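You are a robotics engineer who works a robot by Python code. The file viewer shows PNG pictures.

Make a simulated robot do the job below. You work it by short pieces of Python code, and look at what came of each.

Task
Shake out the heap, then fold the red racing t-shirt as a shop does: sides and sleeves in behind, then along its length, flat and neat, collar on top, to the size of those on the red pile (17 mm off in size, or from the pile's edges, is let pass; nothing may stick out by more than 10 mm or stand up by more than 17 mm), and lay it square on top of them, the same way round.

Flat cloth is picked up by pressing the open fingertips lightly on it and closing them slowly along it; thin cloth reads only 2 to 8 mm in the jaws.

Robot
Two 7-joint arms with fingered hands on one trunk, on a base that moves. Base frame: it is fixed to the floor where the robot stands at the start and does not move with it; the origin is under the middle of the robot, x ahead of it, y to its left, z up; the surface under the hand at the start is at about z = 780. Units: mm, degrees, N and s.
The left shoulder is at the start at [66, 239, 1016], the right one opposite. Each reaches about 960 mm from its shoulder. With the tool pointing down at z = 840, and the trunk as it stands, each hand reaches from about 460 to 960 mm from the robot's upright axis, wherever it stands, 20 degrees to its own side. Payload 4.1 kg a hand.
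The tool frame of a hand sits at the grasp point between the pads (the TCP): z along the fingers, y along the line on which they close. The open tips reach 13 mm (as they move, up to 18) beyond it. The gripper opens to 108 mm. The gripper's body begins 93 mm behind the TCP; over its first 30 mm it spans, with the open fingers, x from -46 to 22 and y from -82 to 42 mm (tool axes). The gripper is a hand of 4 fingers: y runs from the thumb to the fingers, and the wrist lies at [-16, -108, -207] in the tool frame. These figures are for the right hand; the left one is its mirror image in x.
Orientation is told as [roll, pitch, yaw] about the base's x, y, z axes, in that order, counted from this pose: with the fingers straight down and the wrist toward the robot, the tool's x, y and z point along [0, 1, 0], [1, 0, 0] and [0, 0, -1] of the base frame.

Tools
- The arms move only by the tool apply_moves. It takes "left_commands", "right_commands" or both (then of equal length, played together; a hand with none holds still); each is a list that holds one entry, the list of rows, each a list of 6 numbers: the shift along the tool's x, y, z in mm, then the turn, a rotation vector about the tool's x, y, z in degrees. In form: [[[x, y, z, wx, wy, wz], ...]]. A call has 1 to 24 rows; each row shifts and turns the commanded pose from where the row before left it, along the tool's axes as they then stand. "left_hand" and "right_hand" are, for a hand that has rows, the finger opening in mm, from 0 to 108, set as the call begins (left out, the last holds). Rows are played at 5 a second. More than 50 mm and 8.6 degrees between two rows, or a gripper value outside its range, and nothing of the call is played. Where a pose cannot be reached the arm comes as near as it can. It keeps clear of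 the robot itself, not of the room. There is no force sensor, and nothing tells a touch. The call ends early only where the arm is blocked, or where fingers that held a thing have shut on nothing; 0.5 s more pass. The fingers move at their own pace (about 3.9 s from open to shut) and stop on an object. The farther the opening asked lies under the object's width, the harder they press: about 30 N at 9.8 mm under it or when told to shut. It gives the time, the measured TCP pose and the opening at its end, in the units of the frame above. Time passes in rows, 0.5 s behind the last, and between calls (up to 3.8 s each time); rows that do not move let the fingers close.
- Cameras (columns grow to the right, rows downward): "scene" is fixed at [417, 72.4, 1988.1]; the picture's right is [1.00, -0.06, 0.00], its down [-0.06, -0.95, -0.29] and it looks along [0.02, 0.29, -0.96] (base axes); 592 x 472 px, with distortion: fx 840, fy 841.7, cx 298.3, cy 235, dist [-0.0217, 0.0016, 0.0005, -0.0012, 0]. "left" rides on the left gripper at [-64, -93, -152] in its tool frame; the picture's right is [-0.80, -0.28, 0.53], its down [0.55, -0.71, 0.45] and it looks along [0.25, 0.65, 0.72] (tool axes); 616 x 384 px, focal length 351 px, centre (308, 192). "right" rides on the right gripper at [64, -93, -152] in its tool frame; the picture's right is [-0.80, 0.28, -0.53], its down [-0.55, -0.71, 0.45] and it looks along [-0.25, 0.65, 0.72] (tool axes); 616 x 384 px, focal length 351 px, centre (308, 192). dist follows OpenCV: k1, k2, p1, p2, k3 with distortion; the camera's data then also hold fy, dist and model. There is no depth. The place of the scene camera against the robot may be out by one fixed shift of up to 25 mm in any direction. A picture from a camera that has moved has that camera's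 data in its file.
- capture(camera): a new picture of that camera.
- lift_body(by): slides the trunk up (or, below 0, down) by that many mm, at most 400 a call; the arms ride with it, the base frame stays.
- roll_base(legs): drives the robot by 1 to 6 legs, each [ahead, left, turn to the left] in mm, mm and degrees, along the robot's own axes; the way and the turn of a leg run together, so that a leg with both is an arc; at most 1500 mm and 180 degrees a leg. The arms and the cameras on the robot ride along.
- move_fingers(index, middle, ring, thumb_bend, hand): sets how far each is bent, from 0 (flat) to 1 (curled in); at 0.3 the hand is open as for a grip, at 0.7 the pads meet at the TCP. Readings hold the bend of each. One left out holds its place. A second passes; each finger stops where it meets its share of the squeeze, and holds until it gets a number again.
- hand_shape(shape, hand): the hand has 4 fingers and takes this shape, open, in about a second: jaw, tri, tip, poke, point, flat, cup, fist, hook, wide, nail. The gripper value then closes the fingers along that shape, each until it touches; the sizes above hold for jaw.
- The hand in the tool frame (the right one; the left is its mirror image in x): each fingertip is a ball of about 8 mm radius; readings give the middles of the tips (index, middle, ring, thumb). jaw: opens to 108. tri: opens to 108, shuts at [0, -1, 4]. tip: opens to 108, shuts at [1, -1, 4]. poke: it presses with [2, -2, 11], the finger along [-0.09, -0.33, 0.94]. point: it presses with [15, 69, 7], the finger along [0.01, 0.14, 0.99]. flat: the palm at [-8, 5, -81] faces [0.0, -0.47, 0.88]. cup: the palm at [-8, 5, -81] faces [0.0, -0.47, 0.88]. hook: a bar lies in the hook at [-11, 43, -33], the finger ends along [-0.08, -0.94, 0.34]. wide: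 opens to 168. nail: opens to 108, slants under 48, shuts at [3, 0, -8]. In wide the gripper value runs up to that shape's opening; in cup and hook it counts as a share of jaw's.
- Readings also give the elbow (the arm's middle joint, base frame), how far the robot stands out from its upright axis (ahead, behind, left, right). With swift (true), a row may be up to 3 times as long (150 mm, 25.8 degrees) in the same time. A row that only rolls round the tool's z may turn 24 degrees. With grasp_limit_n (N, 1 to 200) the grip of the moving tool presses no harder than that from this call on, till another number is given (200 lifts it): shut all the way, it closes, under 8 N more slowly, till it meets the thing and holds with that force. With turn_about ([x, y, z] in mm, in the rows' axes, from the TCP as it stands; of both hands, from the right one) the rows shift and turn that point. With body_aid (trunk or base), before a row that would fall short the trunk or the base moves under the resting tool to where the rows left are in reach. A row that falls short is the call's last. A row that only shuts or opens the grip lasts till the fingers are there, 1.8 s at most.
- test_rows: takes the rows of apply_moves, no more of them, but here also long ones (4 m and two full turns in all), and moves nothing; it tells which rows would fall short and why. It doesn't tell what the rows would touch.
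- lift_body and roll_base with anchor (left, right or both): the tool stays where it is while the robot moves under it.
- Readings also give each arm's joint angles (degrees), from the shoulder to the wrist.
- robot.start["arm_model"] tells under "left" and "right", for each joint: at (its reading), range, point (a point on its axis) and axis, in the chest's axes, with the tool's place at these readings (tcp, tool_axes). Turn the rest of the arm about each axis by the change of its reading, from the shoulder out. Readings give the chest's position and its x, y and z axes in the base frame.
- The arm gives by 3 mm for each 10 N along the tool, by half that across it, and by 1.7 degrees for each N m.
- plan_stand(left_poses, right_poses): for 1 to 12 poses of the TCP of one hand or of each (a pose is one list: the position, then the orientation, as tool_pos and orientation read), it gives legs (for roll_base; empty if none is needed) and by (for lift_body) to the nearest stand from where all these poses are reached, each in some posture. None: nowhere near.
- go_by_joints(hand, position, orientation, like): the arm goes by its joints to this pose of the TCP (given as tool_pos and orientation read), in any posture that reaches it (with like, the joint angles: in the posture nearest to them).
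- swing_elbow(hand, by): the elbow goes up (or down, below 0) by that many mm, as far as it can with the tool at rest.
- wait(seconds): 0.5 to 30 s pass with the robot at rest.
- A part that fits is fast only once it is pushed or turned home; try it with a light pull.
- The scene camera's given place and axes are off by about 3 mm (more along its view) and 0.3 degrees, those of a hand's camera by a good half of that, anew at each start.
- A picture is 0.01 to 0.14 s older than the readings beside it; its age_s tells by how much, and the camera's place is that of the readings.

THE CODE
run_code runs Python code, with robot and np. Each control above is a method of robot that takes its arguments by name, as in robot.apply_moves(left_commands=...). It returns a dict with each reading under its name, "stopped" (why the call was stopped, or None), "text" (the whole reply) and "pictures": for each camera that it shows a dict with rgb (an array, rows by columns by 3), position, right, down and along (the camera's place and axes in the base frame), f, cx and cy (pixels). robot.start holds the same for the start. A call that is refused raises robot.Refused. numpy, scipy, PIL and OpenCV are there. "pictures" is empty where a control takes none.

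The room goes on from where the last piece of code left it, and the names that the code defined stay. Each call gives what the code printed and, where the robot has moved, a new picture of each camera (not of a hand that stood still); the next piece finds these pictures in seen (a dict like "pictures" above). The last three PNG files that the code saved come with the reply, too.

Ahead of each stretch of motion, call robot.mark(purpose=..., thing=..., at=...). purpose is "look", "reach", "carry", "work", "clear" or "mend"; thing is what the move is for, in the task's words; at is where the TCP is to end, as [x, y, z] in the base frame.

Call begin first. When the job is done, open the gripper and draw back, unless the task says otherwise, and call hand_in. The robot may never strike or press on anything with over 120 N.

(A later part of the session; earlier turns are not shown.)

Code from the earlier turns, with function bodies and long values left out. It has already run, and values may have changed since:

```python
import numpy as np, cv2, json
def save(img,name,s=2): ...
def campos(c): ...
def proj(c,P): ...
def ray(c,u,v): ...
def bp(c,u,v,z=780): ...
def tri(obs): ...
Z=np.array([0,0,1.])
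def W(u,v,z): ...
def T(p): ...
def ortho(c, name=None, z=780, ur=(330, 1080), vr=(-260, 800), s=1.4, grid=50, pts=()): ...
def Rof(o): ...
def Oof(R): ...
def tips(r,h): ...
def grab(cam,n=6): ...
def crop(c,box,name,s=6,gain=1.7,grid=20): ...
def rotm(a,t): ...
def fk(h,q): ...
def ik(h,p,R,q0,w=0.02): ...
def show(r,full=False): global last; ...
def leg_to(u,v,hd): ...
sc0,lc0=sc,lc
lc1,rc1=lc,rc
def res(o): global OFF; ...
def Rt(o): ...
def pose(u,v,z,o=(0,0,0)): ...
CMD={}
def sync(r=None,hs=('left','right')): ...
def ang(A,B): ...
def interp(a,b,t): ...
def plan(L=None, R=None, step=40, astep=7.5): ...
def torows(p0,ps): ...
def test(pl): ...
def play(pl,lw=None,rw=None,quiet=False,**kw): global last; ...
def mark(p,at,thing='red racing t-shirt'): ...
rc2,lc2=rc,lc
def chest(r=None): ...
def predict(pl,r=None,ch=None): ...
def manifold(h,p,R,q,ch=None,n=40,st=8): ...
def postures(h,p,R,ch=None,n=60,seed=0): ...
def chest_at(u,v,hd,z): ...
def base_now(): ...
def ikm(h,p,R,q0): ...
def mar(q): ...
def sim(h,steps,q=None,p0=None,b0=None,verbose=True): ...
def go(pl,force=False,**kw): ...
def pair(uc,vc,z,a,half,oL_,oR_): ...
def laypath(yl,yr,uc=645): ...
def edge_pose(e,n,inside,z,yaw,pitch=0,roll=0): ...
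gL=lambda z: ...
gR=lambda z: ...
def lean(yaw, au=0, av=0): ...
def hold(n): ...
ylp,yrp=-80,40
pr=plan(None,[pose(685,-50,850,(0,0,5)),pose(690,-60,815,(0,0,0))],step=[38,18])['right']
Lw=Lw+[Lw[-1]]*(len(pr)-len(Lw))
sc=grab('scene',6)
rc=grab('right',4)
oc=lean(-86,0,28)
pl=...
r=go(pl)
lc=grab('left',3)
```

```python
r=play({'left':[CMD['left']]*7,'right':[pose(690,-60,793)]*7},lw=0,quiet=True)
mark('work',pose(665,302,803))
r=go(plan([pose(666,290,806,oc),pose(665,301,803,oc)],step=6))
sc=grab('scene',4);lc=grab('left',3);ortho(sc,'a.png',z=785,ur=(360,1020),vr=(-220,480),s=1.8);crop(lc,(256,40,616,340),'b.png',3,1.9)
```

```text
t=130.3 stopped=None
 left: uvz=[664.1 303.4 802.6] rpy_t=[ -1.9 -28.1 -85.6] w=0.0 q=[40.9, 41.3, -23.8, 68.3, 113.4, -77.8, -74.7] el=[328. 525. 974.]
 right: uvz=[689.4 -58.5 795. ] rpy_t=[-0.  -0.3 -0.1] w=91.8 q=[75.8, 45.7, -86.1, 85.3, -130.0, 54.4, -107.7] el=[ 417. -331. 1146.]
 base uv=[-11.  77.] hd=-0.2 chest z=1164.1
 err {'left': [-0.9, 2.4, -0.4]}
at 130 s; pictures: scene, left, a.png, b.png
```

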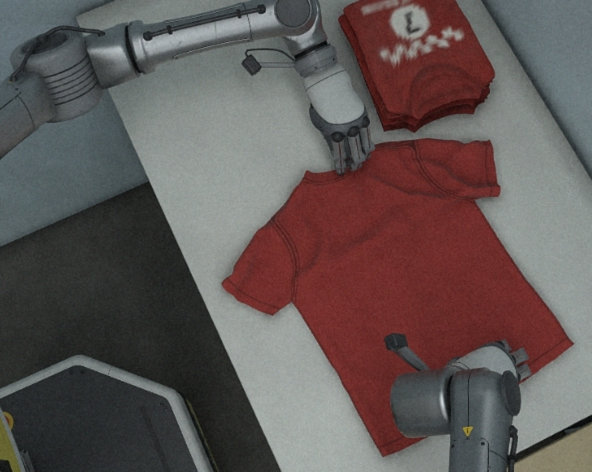

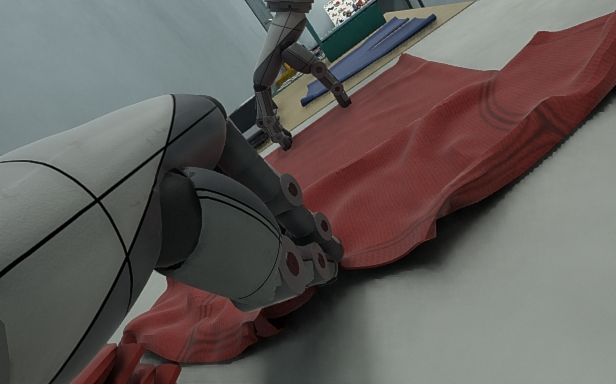

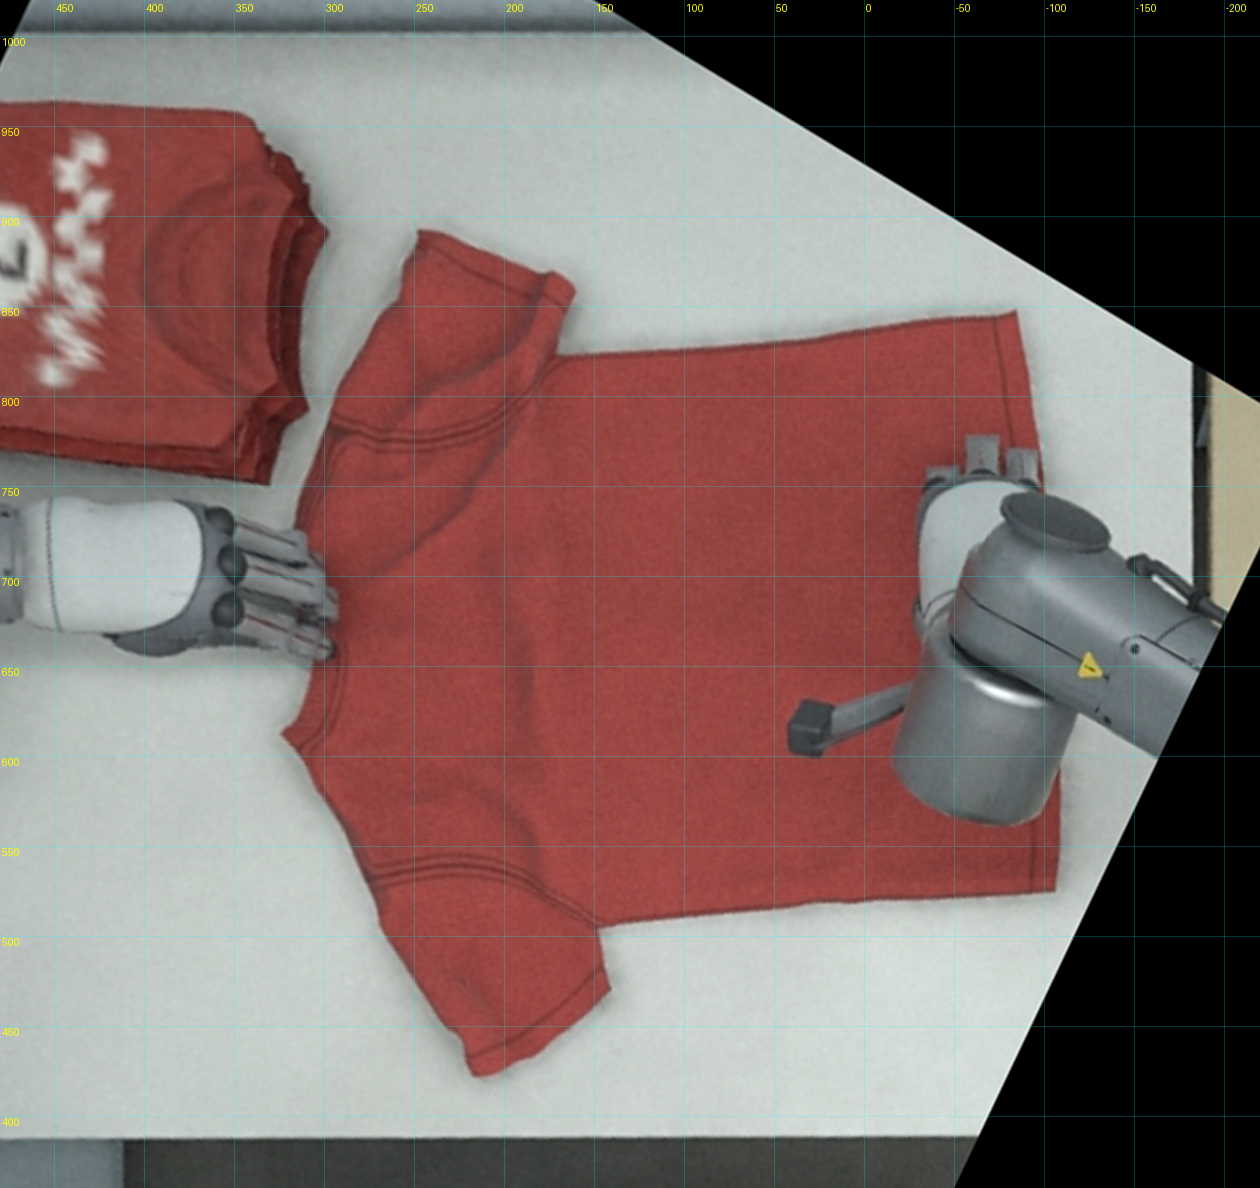

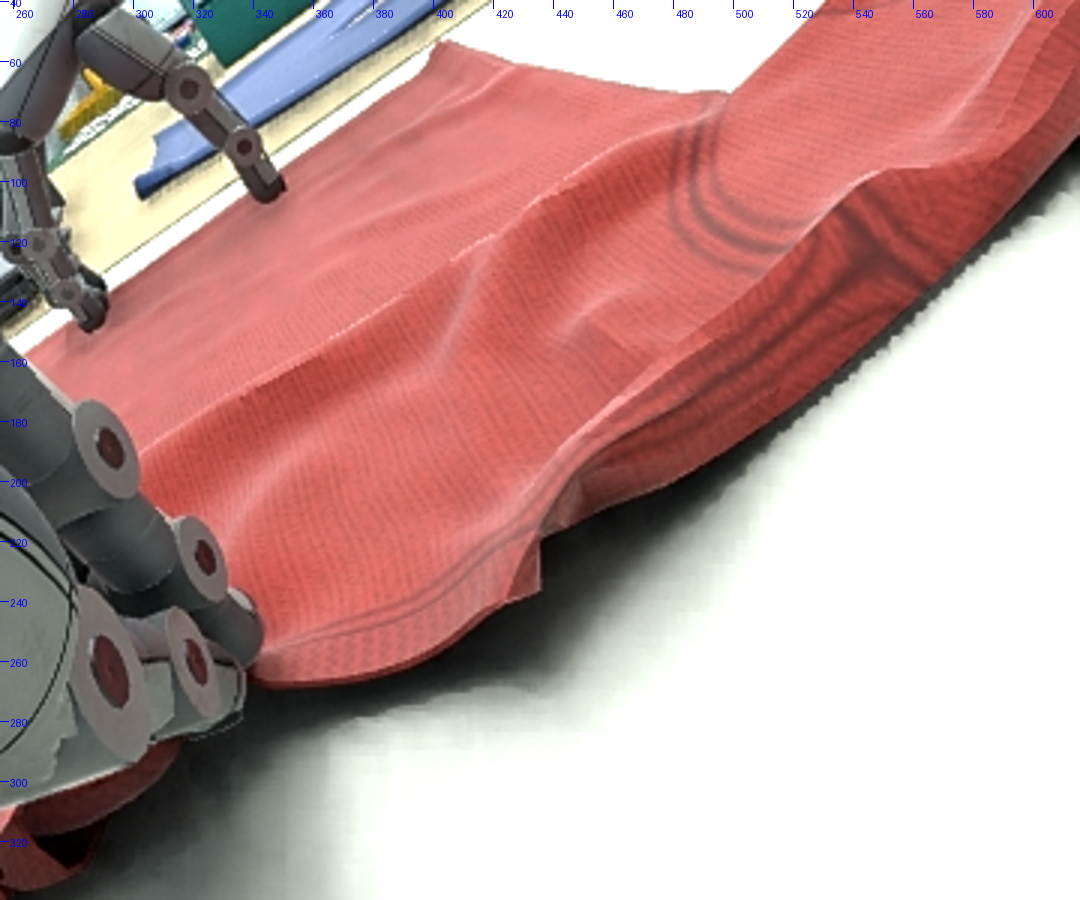

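```python
mark('work',pose(664,309,802))
r=go(plan([pose(664,309,802.5,oc)],step=4),quiet=True)
lc=grab('left',2);crop(lc,(256,40,616,340),'c.png',2.5,1.9)
mark('clear',pose(668,330,860))
pl={'left':[pose(664,309,804,oc),pose(664,310,806,oc),pose(664,312,807,oc),pose(664,315,808,oc),pose(664,324,810,oc),pose(664,334,822,oc),pose(666,336,845,lean(-84,0,22)),pose(672,325,872,lean(-80,0,16))],
    'right':[pose(690,-60,793)]*5+[pose(690,-60,805),pose(695,-60,825),pose(712,-65,848)]}
r=go(pl,lw=36,quiet=True)
mark('reach',pose(860,260,900))
pl=plan([pose(850,290,905,(0,0,-35))],[pose(800,-110,880,(0,0,10))],step=32);predict(pl)
r=go(pl,lw=40,rw=50)
sc=grab('scene',6);ortho(sc,'a.png',z=785,ur=(360,1020),vr=(-220,480),s=1.8)
```

```text
left q [ 68.  34. -46.  55.  71. -61.  -9.] elbow [ 435.  433. 1088.] vmax 550.0 zmin 1030.0 err 0.0
right q [  78.   45.  -79.   58. -102.   46. -155.] elbow [ 426. -324. 1158.] vmax -324.0 zmin 1158.0 err 0.0
t=136.8 stopped=None
 left: uvz=[850.  291.6 905.1] rpy_t=[  0.    0.  -35.3] w=38.9 q=[67.6, 35.6, -46.4, 57.1, 71.7, -60.8, -7.9] el=[ 430.  441. 1090.]
 right: uvz=[ 799.2 -109.   880. ] rpy_t=[0.  0.2 9.7] w=50.4 q=[78.6, 45.6, -80.1, 59.7, -102.0, 45.7, -153.2] el=[ 422. -326. 1164.]
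 base uv=[-11.  77.] hd=-0.2 chest z=1162.8
 err {'left': [0.0, 1.6, 0.1], 'right': [-0.8, 1.0, 0.0]}
at 137 s; pictures: scene, right, left, c.png, a.png
```

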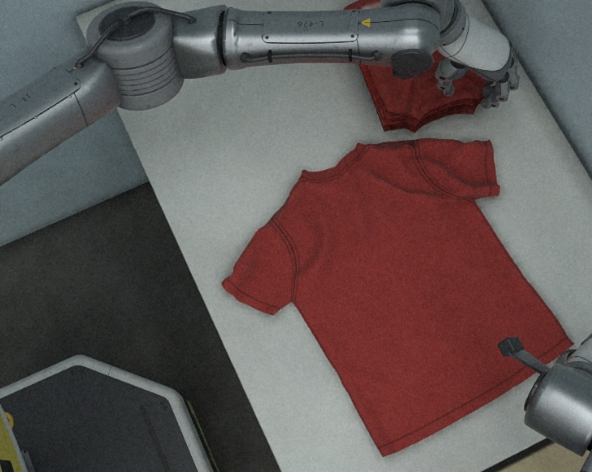

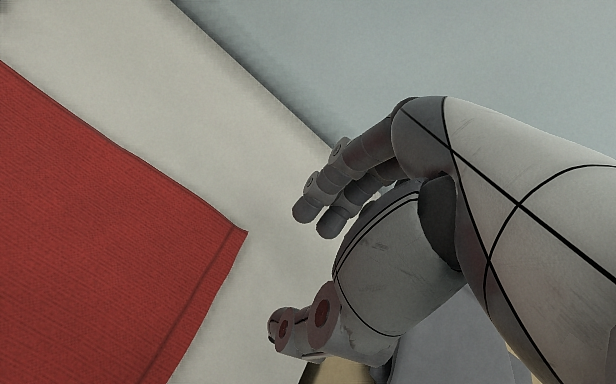

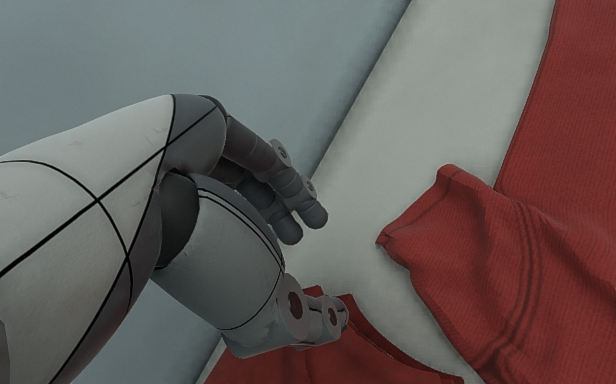

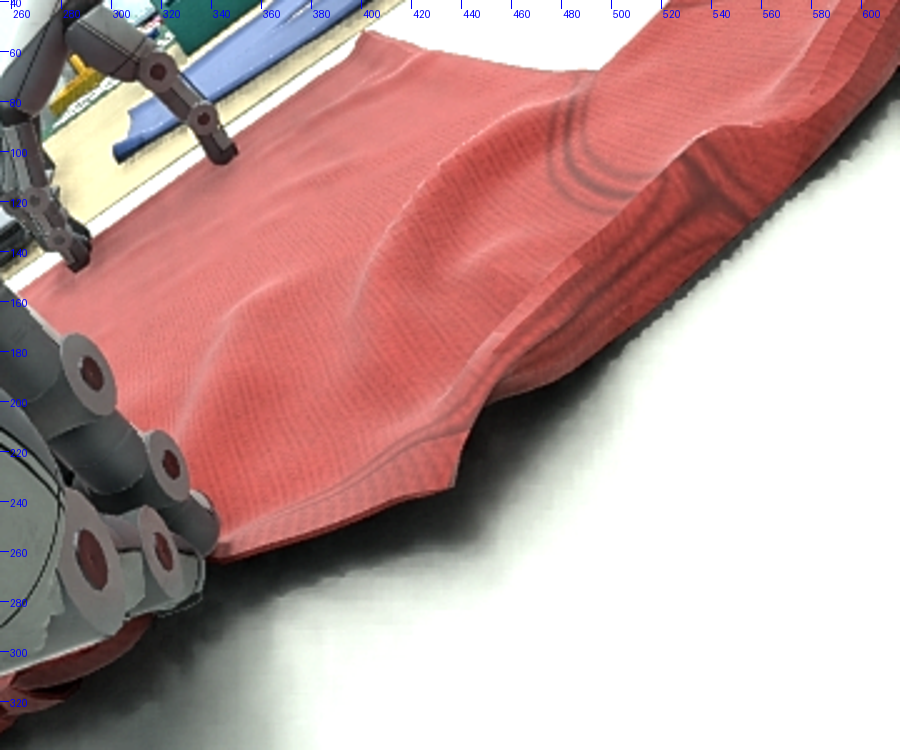

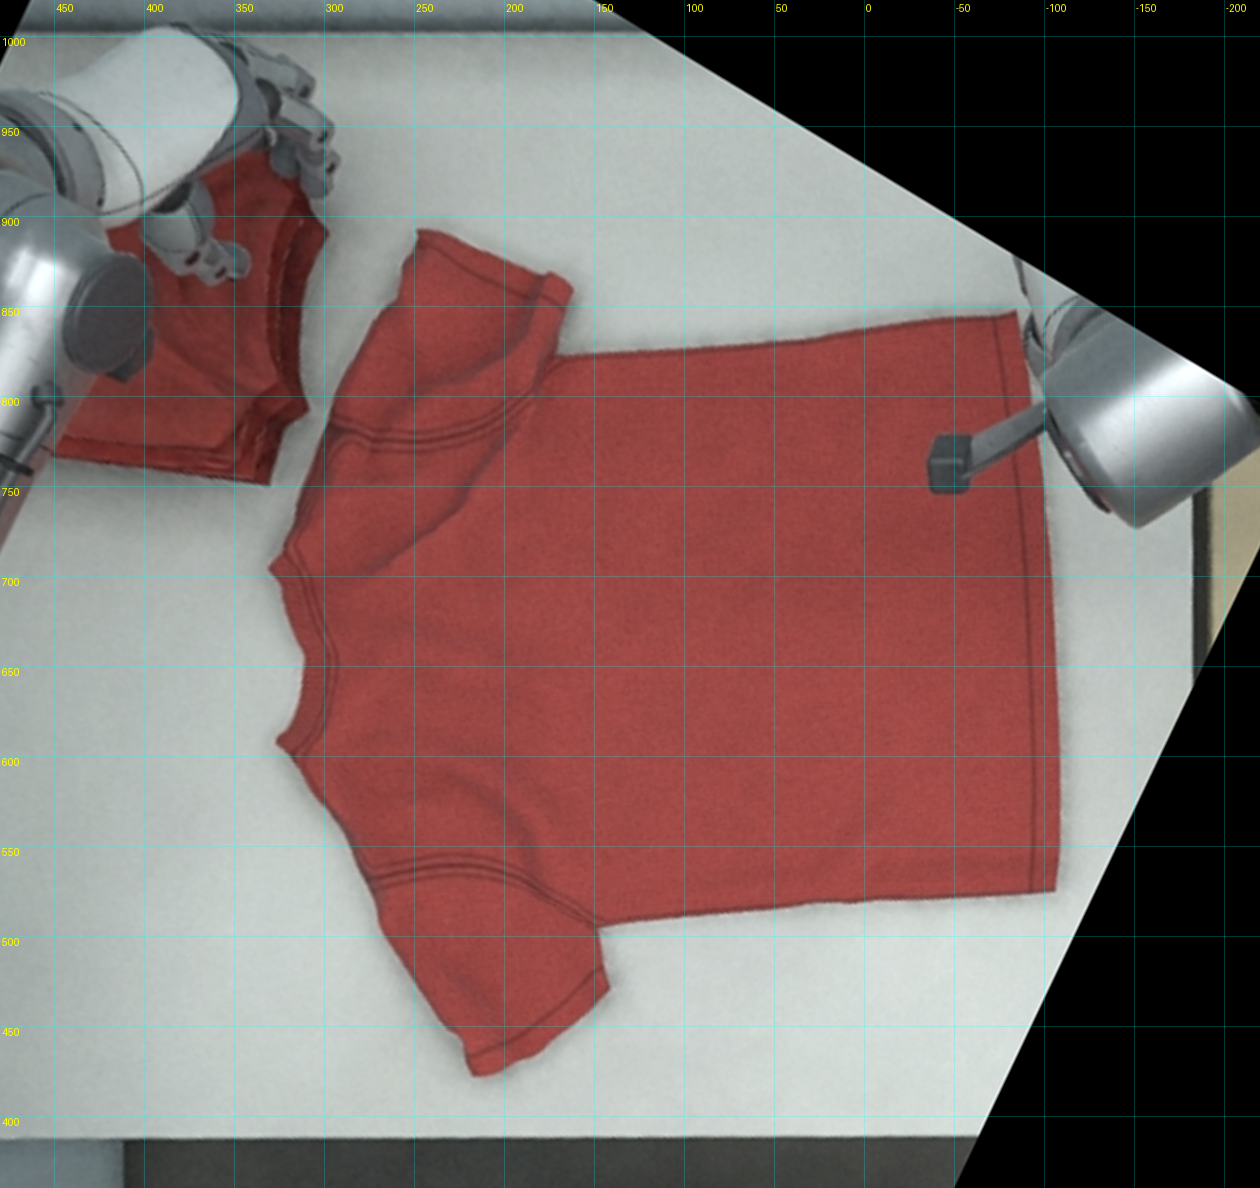

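```python
ortho(sc0,'a.png',z=830,ur=(730,970),vr=(270,570),s=4,grid=20);ortho(lc1,'b.png',z=830,ur=(730,970),vr=(270,570),s=4,grid=20);ortho(rc2,'c.png',z=830,ur=(730,970),vr=(270,570),s=4,grid=20)
```

```text
at 137 s; pictures: a.png, b.png, c.png
```

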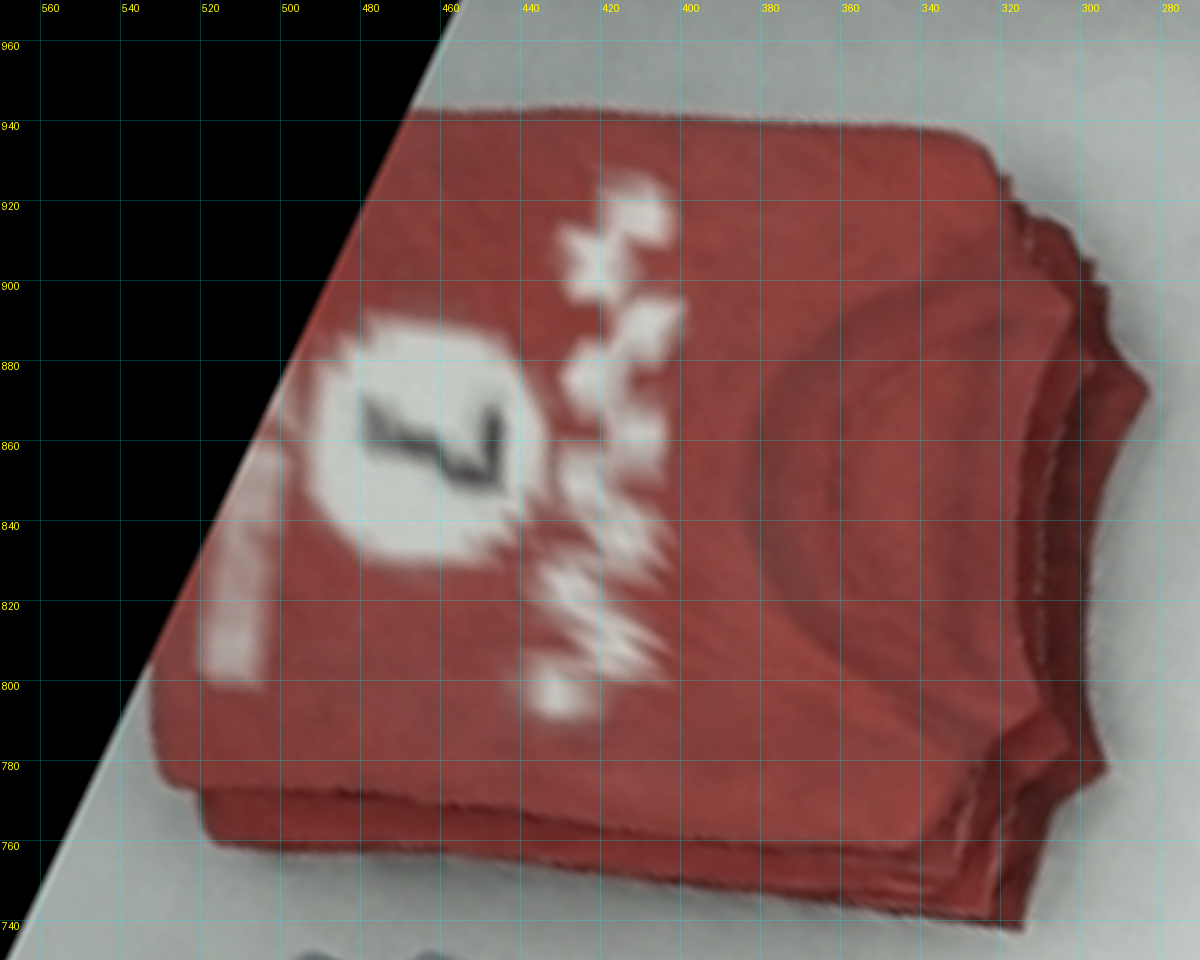

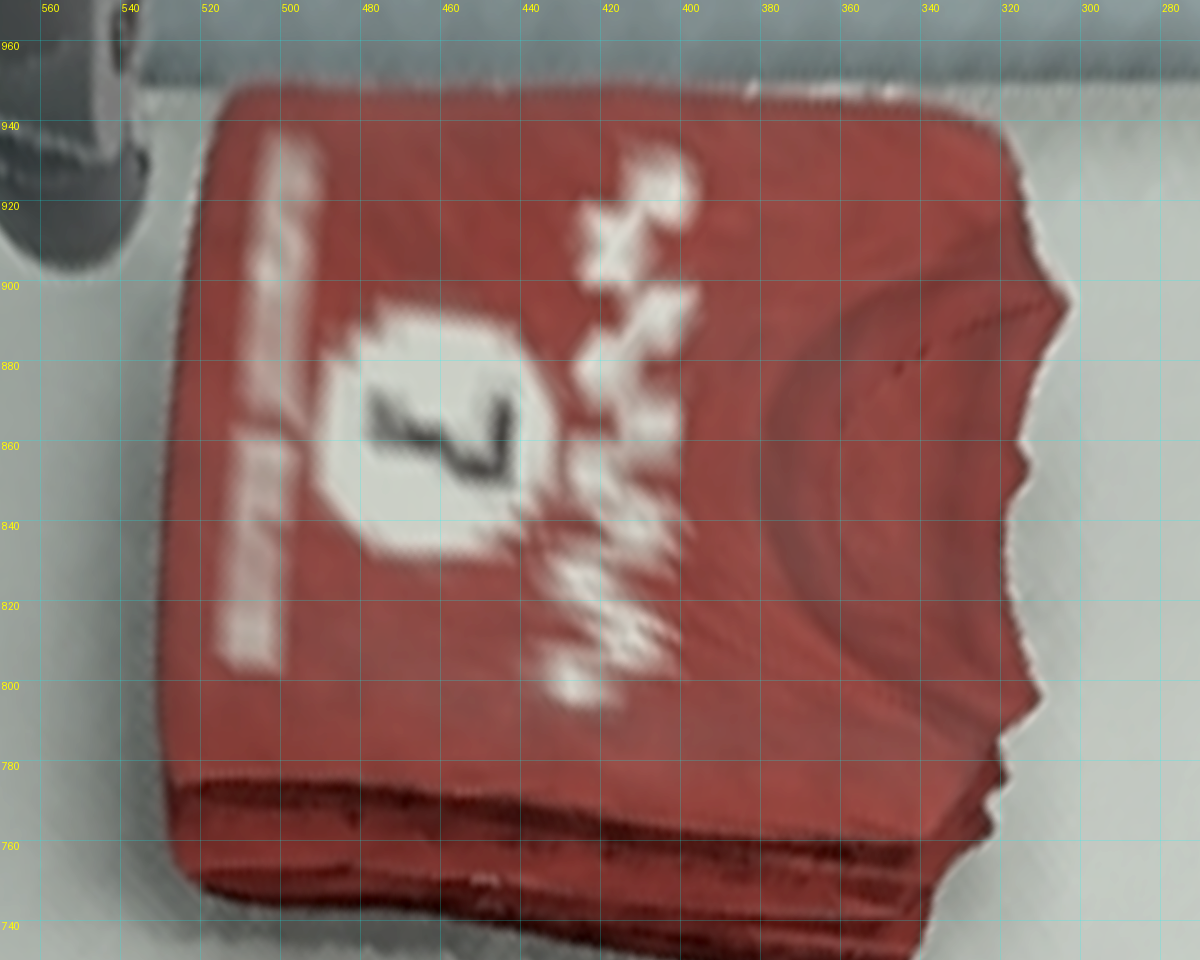

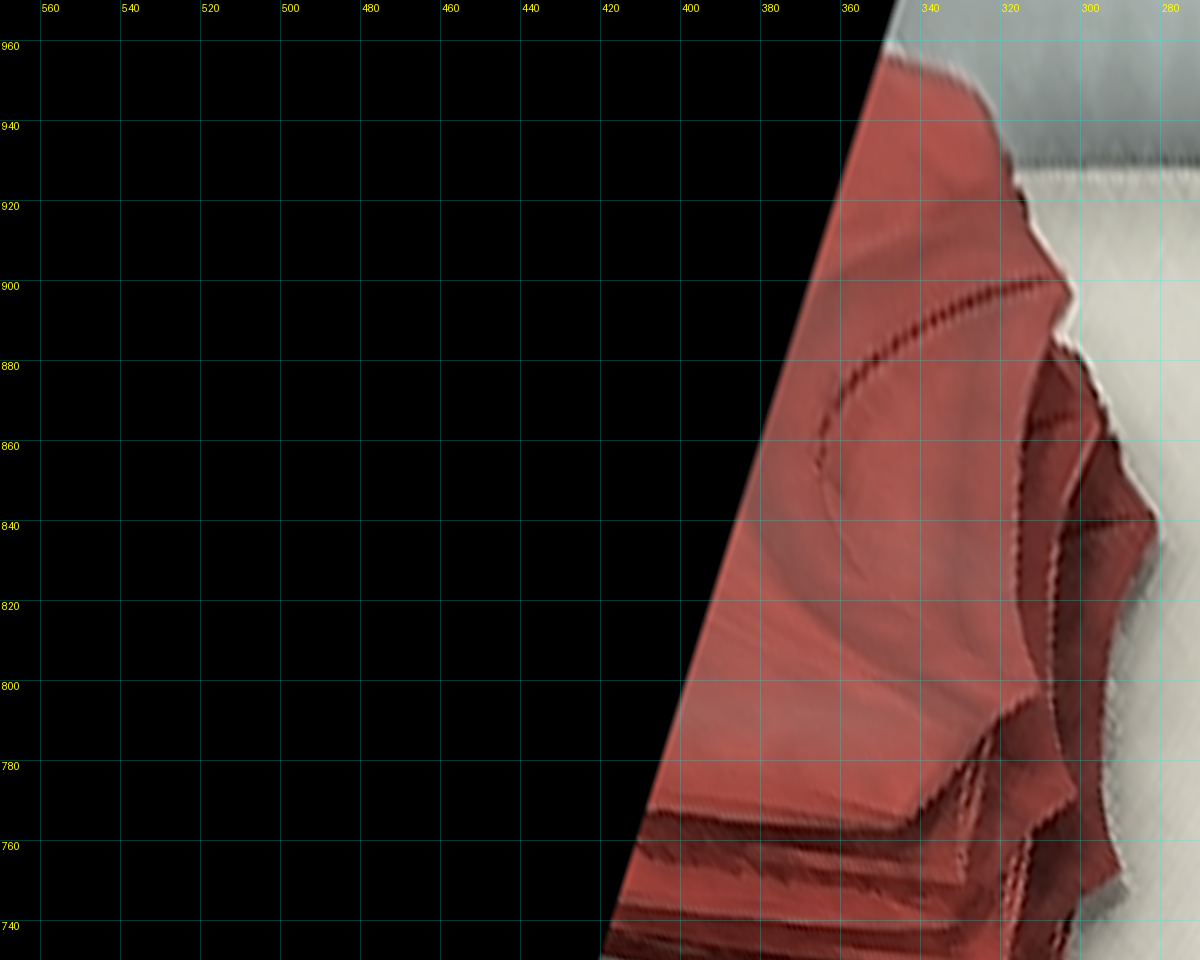

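```python
lc=grab('left',5);rc=grab('right',5)
crop(lc,(350,140,560,330),'a.png',5.5,1.9,10);crop(sc,(400,125,520,215),'b.png',9,1.8,10);crop(rc,(150,160,310,320),'c.png',6,1.7,10)
```

```text
at 137 s; pictures: a.png, b.png, c.png
```

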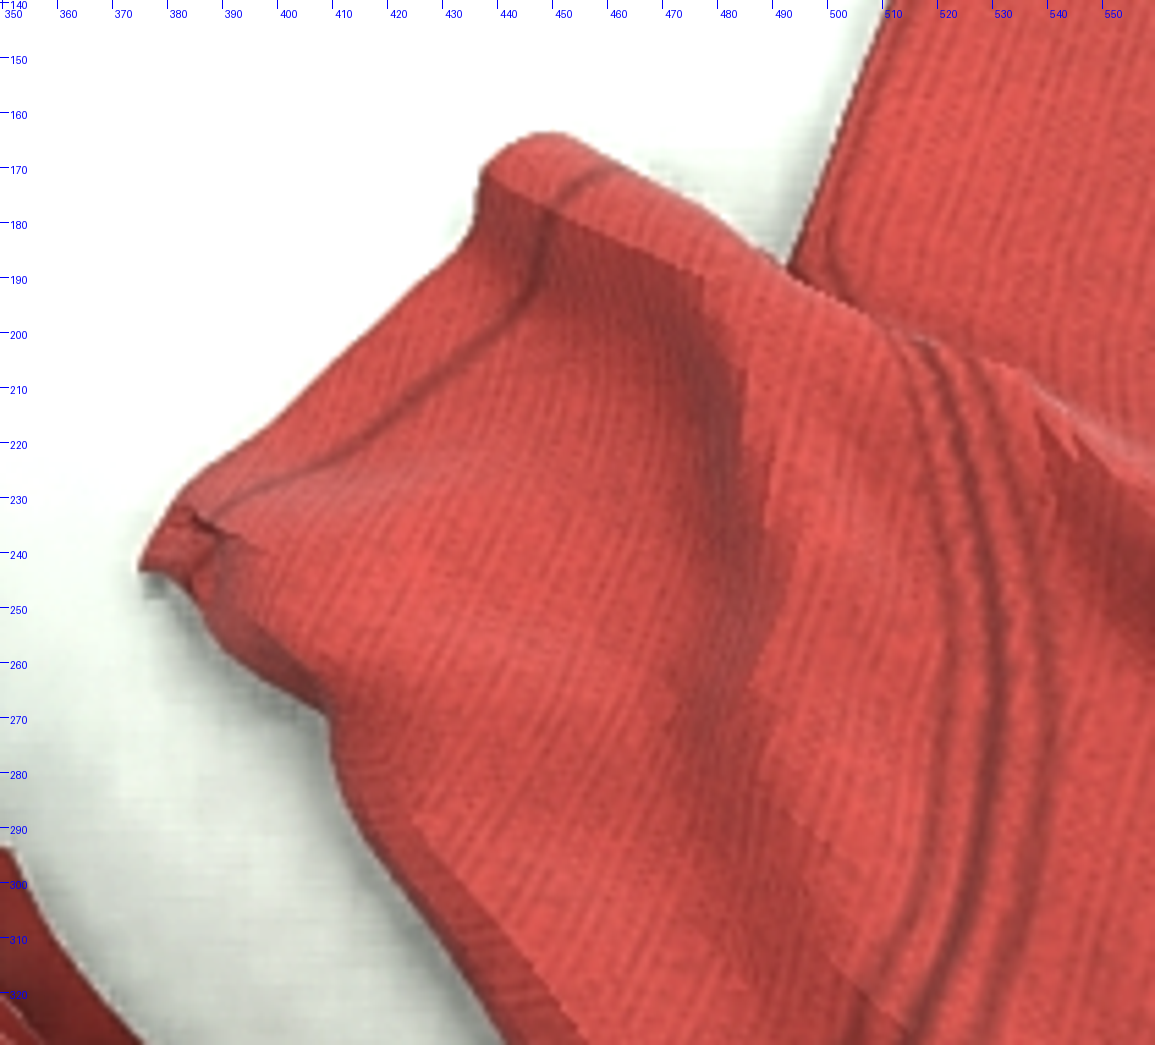

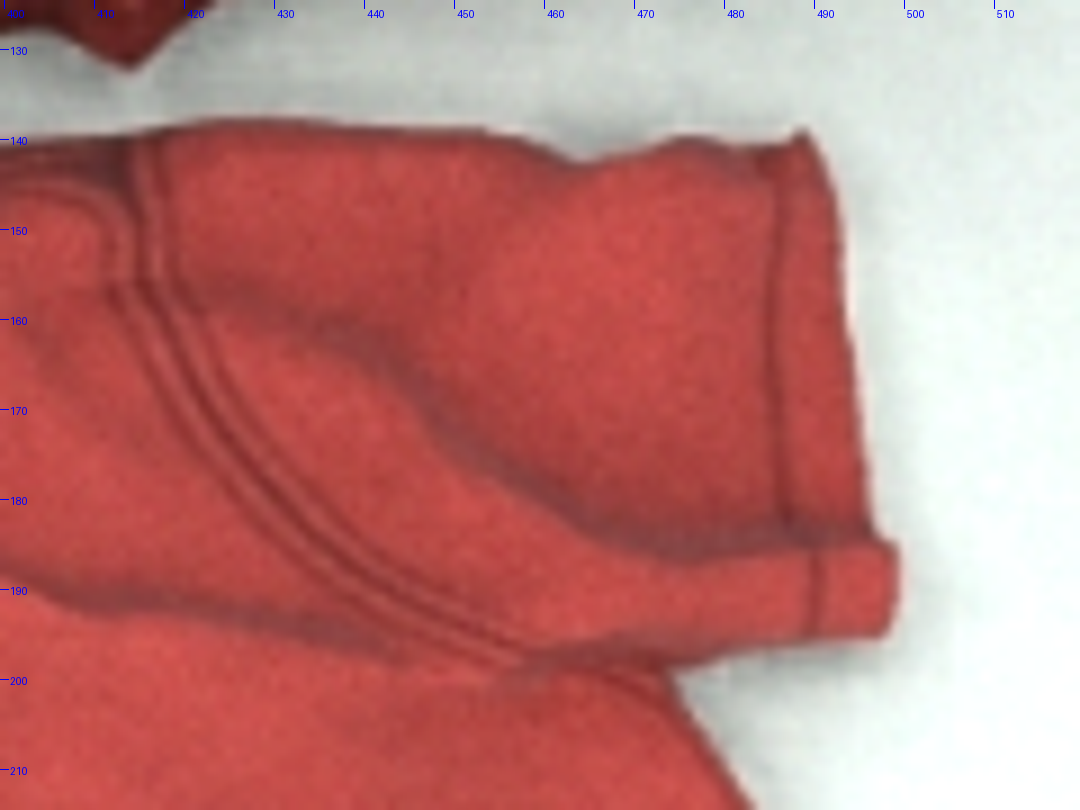

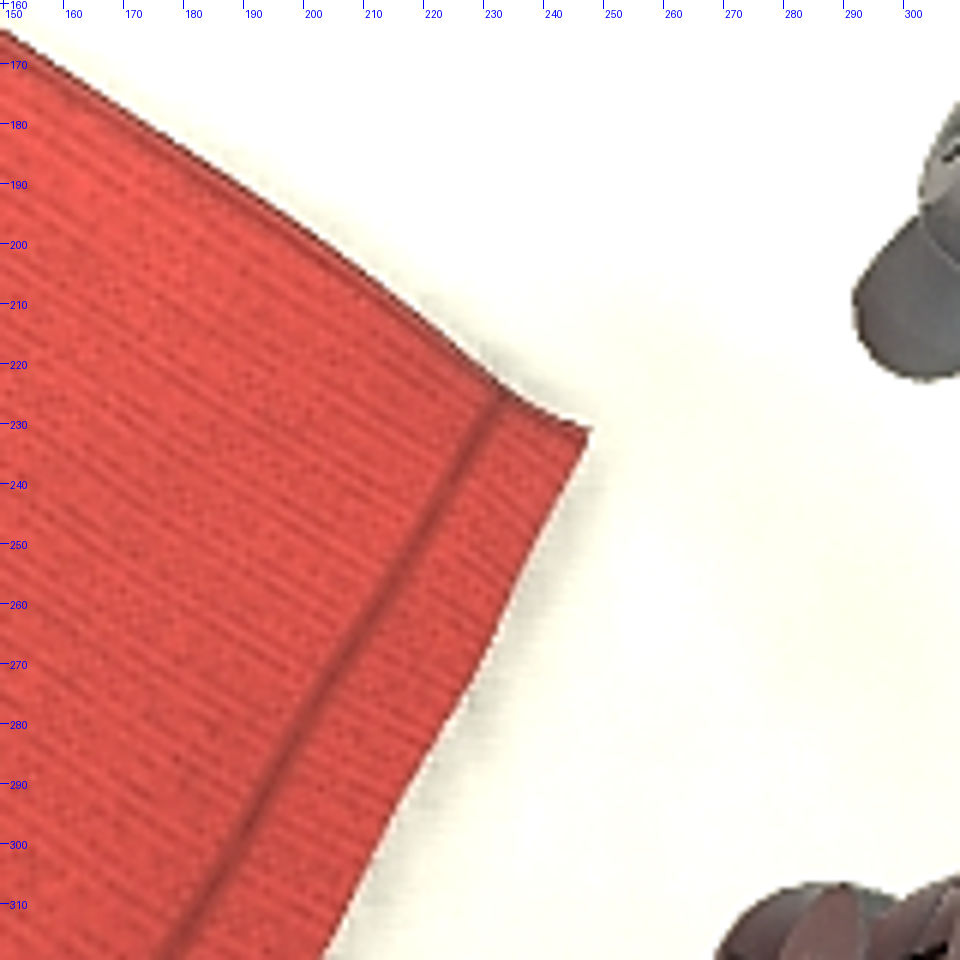

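```python
X,e=tri([(sc,488.5,139),(lc,375,243)]);print('slv',T(X).round(1),e)
X,e=tri([(sc,486,146),(lc,389,233)]);print('slv2',T(X).round(1),e)
X,e=tri([(sc,415,143),(lc,485,363)]);print('sh',T(X).round(1),e)
print('hem',T(bp(rc,248,231,785)).round(1),T(bp(rc,232,225,785)).round(1),T(bp(rc,150,165,785)).round(1))
SO=np.array([685.,-100.]);SA=4.0
def SW(s,w):
    a=np.radians(SA);return SO+s*np.array([-np.sin(a),np.cos(a)])+w*np.array([np.cos(a),np.sin(a)])
def toSW(u,v):
    a=np.radians(SA);d=np.array([u,v])-SO;return np.array([d@[-np.sin(a),np.cos(a)],d@[np.cos(a),np.sin(a)]])
def sp(s,w,z,R): p=SW(s,w);return pose(p[0],p[1],z,R)
sync()
gl=pose(870,240,793,lean(-14));gr=sp(19,142,793,lean(4));print(toSW(870,240),T(gr[0]))
sim('left',[(gl,None),(sp(326,90,905,lean(-6,-12)),None),(sp(326,-30,815,lean(0,-30)),None)])
sim('right',[(gr,None),(sp(19,95,835,lean(4,-12)),None),(sp(19,52,812,lean(4,-30)),None)]);
```

```text
slv [892.4 249.  784.5] [array([ 0.1, -0.1]), array([0.2, 0. ])]
slv2 [879.7 237.9 793.6] [array([ 0.2, -0.1]), array([0.4, 0.1])]
sh [783.1 291.6 787.6] [array([-0.9,  0. ]), array([-1.6, -2. ])]
hem [852.5 -85.7 785. ] [847.2 -72.6 785. ] [841.2   4.3 785. ]
[326.26682945 208.26655037] [825.32872214 -71.14086377 793.        ]
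  l [870. 240. 793.] q [ 65.  21. -53.  40.  52. -48.  18.] el [ 436.  351. 1040.] vmax 414 marg 38 err 0.0
  l [752. 231. 905.] q [ 49.  37. -46.  98.  23. -72.  52.] el [368. 482. 987.] vmax 482 marg 43 err 0.0
  l [632. 223. 815.] q [ 23.  34. -51. 111. -22. -66.  71.] el [232. 497. 870.] vmax 498 marg 33 err 0.0
  r [825. -71. 793.] q [  75.   32.  -82.   42. -106.   41. -150.] el [ 444. -249. 1106.] vmax -249 marg 21 err 0.0
  r [778. -74. 835.] q [  72.   44.  -76.   75. -137.   47. -119.] el [ 417. -330. 1124.] vmax -330 marg 27 err 0.0
  r [736. -77. 812.] q [ 106.   18. -147.   93. -164.   56.  -23.] el [ 453. -120. 1265.] vmax -120 marg 0 err 14.0
at 137 s; pictures: none, as the robot has not moved
```

```python
sim('right',[(gr,None),(sp(19,95,835,lean(8,-8)),None),(sp(19,52,812,lean(10,-18)),None)]);
gl=pose(870,240,792.5,lean(-14));gr=pose(827,-70,792.5,lean(4))
up=lambda p,d:(p[0]+Z*d,p[1])
mark('reach',gl)
r=go(plan([up(gl,45),up(gl,14),gl],[up(gr,40),up(gr,14),gr],step=[30,16,7]),lw=40,rw=40)
for h in ['left','right']: print(h,[T(p).round(1).tolist() for p in tips(r,h)])
lc=grab('left',2);rc=grab('right',2)
crop(lc,(230,140,480,360),'a.png',3.5,1.9);crop(rc,(140,140,400,360),'b.png',3.5,1.8)
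```

```text
r [825. -71. 793.] q [  75.   32.  -82.   42. -106.   41. -150.] el [ 444. -249. 1106.] vmax -249 marg 21 err 0.0
  r [778. -74. 835.] q [  75.   44.  -80.   70. -126.   43. -129.] el [ 421. -324. 1138.] vmax -324 marg 38 err 0.0
  r [736. -77. 812.] q [  65.   49.  -74.   89. -153.   47. -112.] el [ 391. -366. 1099.] vmax -366 marg 11 err 0.0
t=138.7 stopped=None
 left: uvz=[871.  240.9 792.5] rpy_t=[  0.3   0.1 -13.6] w=39.2 q=[64.5, 21.9, -52.7, 43.7, 49.9, -49.0, 20.9] el=[ 433.  361. 1036.]
 right: uvz=[827.5 -70.2 794.4] rpy_t=[ 0.  -0.1  4. ] w=39.6 q=[75.3, 32.2, -82.0, 43.3, -106.2, 40.8, -148.6] el=[ 443. -252. 1111.]
 base uv=[-11.  77.] hd=-0.2 chest z=1163.0
 err {'left': [1.0, 0.9, 0.0], 'right': [0.5, -0.2, 1.9]}
left [[896.5, 225.3, 788.3], [900.2, 244.6, 788.5], [904.4, 261.4, 793.0], [843.8, 249.9, 790.2]]
right [[853.5, -58.9, 789.5], [854.4, -77.2, 790.3], [857.1, -96.2, 793.8], [800.4, -74.6, 792.5]]
at 139 s; pictures: scene, right, left, a.png, b.png
```

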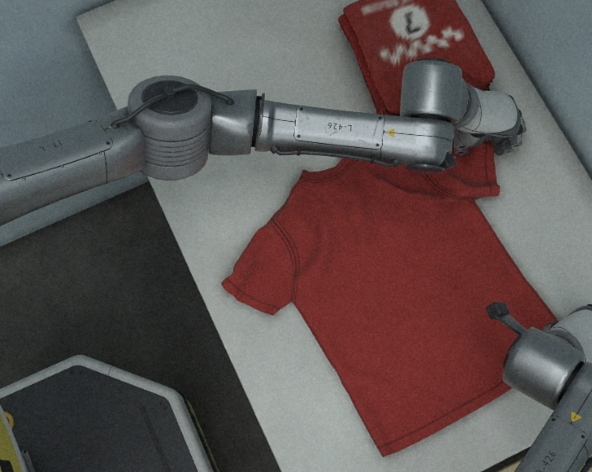

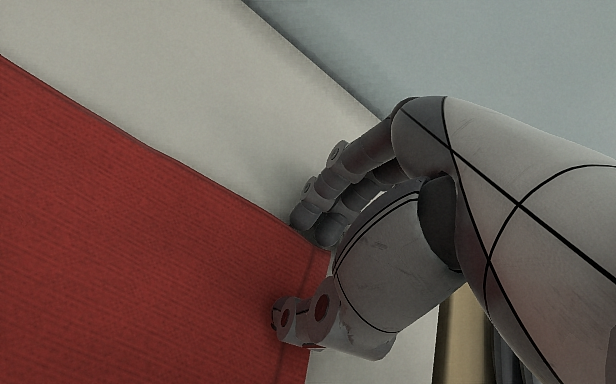

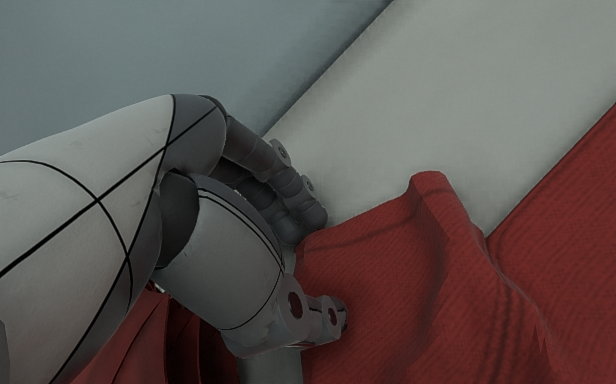

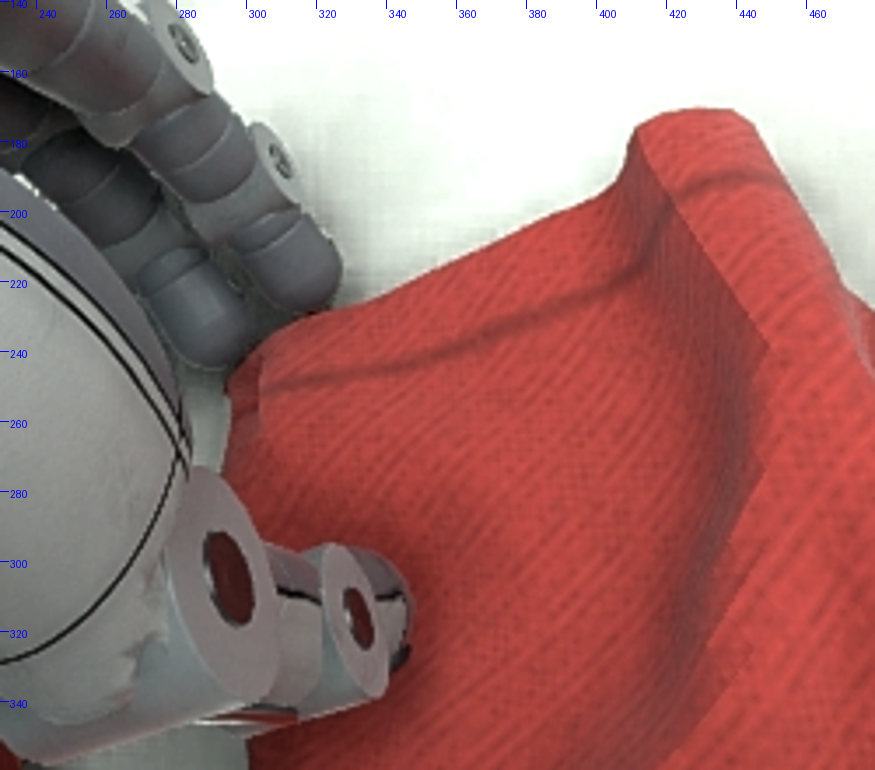

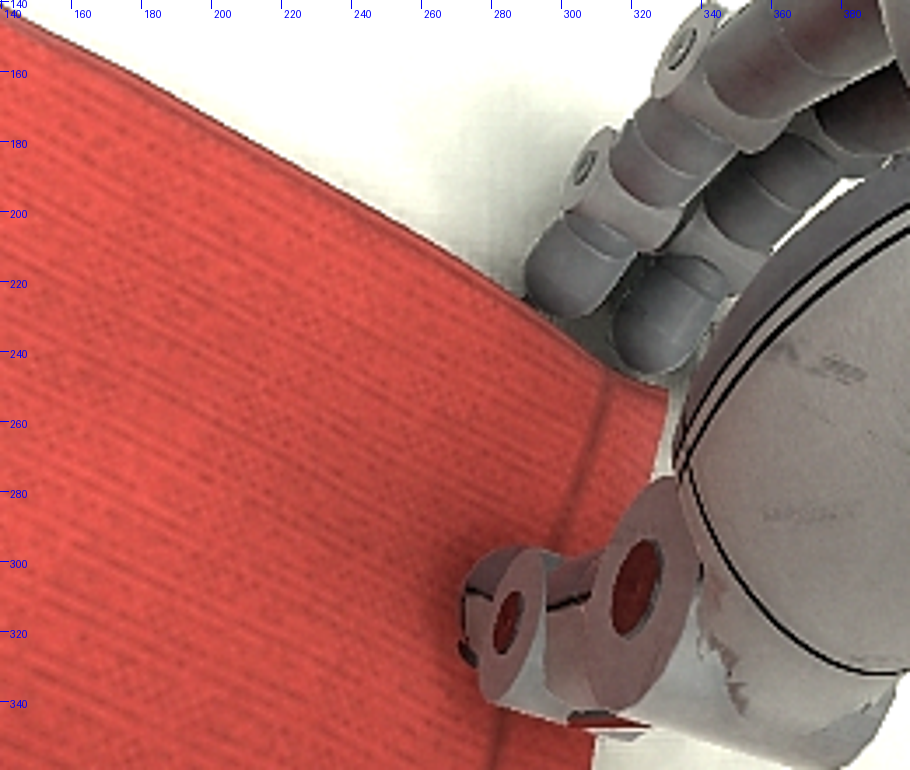

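```python
r=play({'left':[gl]*8,'right':[pose(827,-70,792.5,lean(4,-3))]*8},lw=0,rw=0)
for h in ['left','right']: print(h,[T(p).round(1).tolist() for p in tips(r,h)])
mark('work',sp(326,180,850,lean(-10,-4)))
r=go(plan([sp(326,182,850,lean(-10,-4))],[sp(19,128,818,lean(6,-5))],step=15))
lc=grab('left',2);rc=grab('right',2)
crop(lc,(230,100,616,384),'a.png',3,1.9);crop(rc,(0,100,400,384),'b.png',3,1.8)
```

```text
t=140.7 stopped=None
 left: uvz=[870.9 240.7 793.5] rpy_t=[  0.3   0.  -13.6] w=0.0 q=[64.6, 21.9, -52.7, 43.6, 50.0, -49.0, 20.7] el=[ 434.  361. 1036.]
 right: uvz=[827.5 -69.8 796.1] rpy_t=[ 0.  -3.1  4. ] w=0.0 q=[75.6, 33.6, -83.6, 47.0, -110.4, 38.4, -142.7] el=[ 442. -260. 1116.]
 base uv=[-11.  77.] hd=-0.2 chest z=1162.9
 err {'left': [0.9, 0.7, 1.0], 'right': [0.5, 0.2, 3.6]}
left [[871.6, 231.8, 787.8], [877.9, 249.7, 788.6], [878.9, 267.3, 792.5], [859.3, 243.0, 789.3]]
right [[830.1, -60.2, 791.5], [831.5, -78.8, 790.7], [833.8, -97.3, 795.8], [814.2, -70.9, 791.3]]
t=142.7 stopped=None
 left: uvz=[843.3 238.2 849.7] rpy_t=[ 0.8 -4.2 -9.7] w=0.0 q=[59.8, 30.7, -51.7, 67.9, 38.5, -57.9, 38.5] el=[ 415.  426. 1028.]
 right: uvz=[812.1 -72.1 818.3] rpy_t=[-0.5 -5.   6.1] w=0.0 q=[77.2, 38.6, -85.0, 57.1, -115.1, 38.8, -136.3] el=[ 436. -287. 1138.]
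 base uv=[-11.  77.] hd=-0.2 chest z=1163.9
 err {'left': [-0.5, 0.3, -0.3], 'right': [0.8, 0.0, 0.3]}
at 143 s; pictures: scene, right, left, a.png, b.png
```

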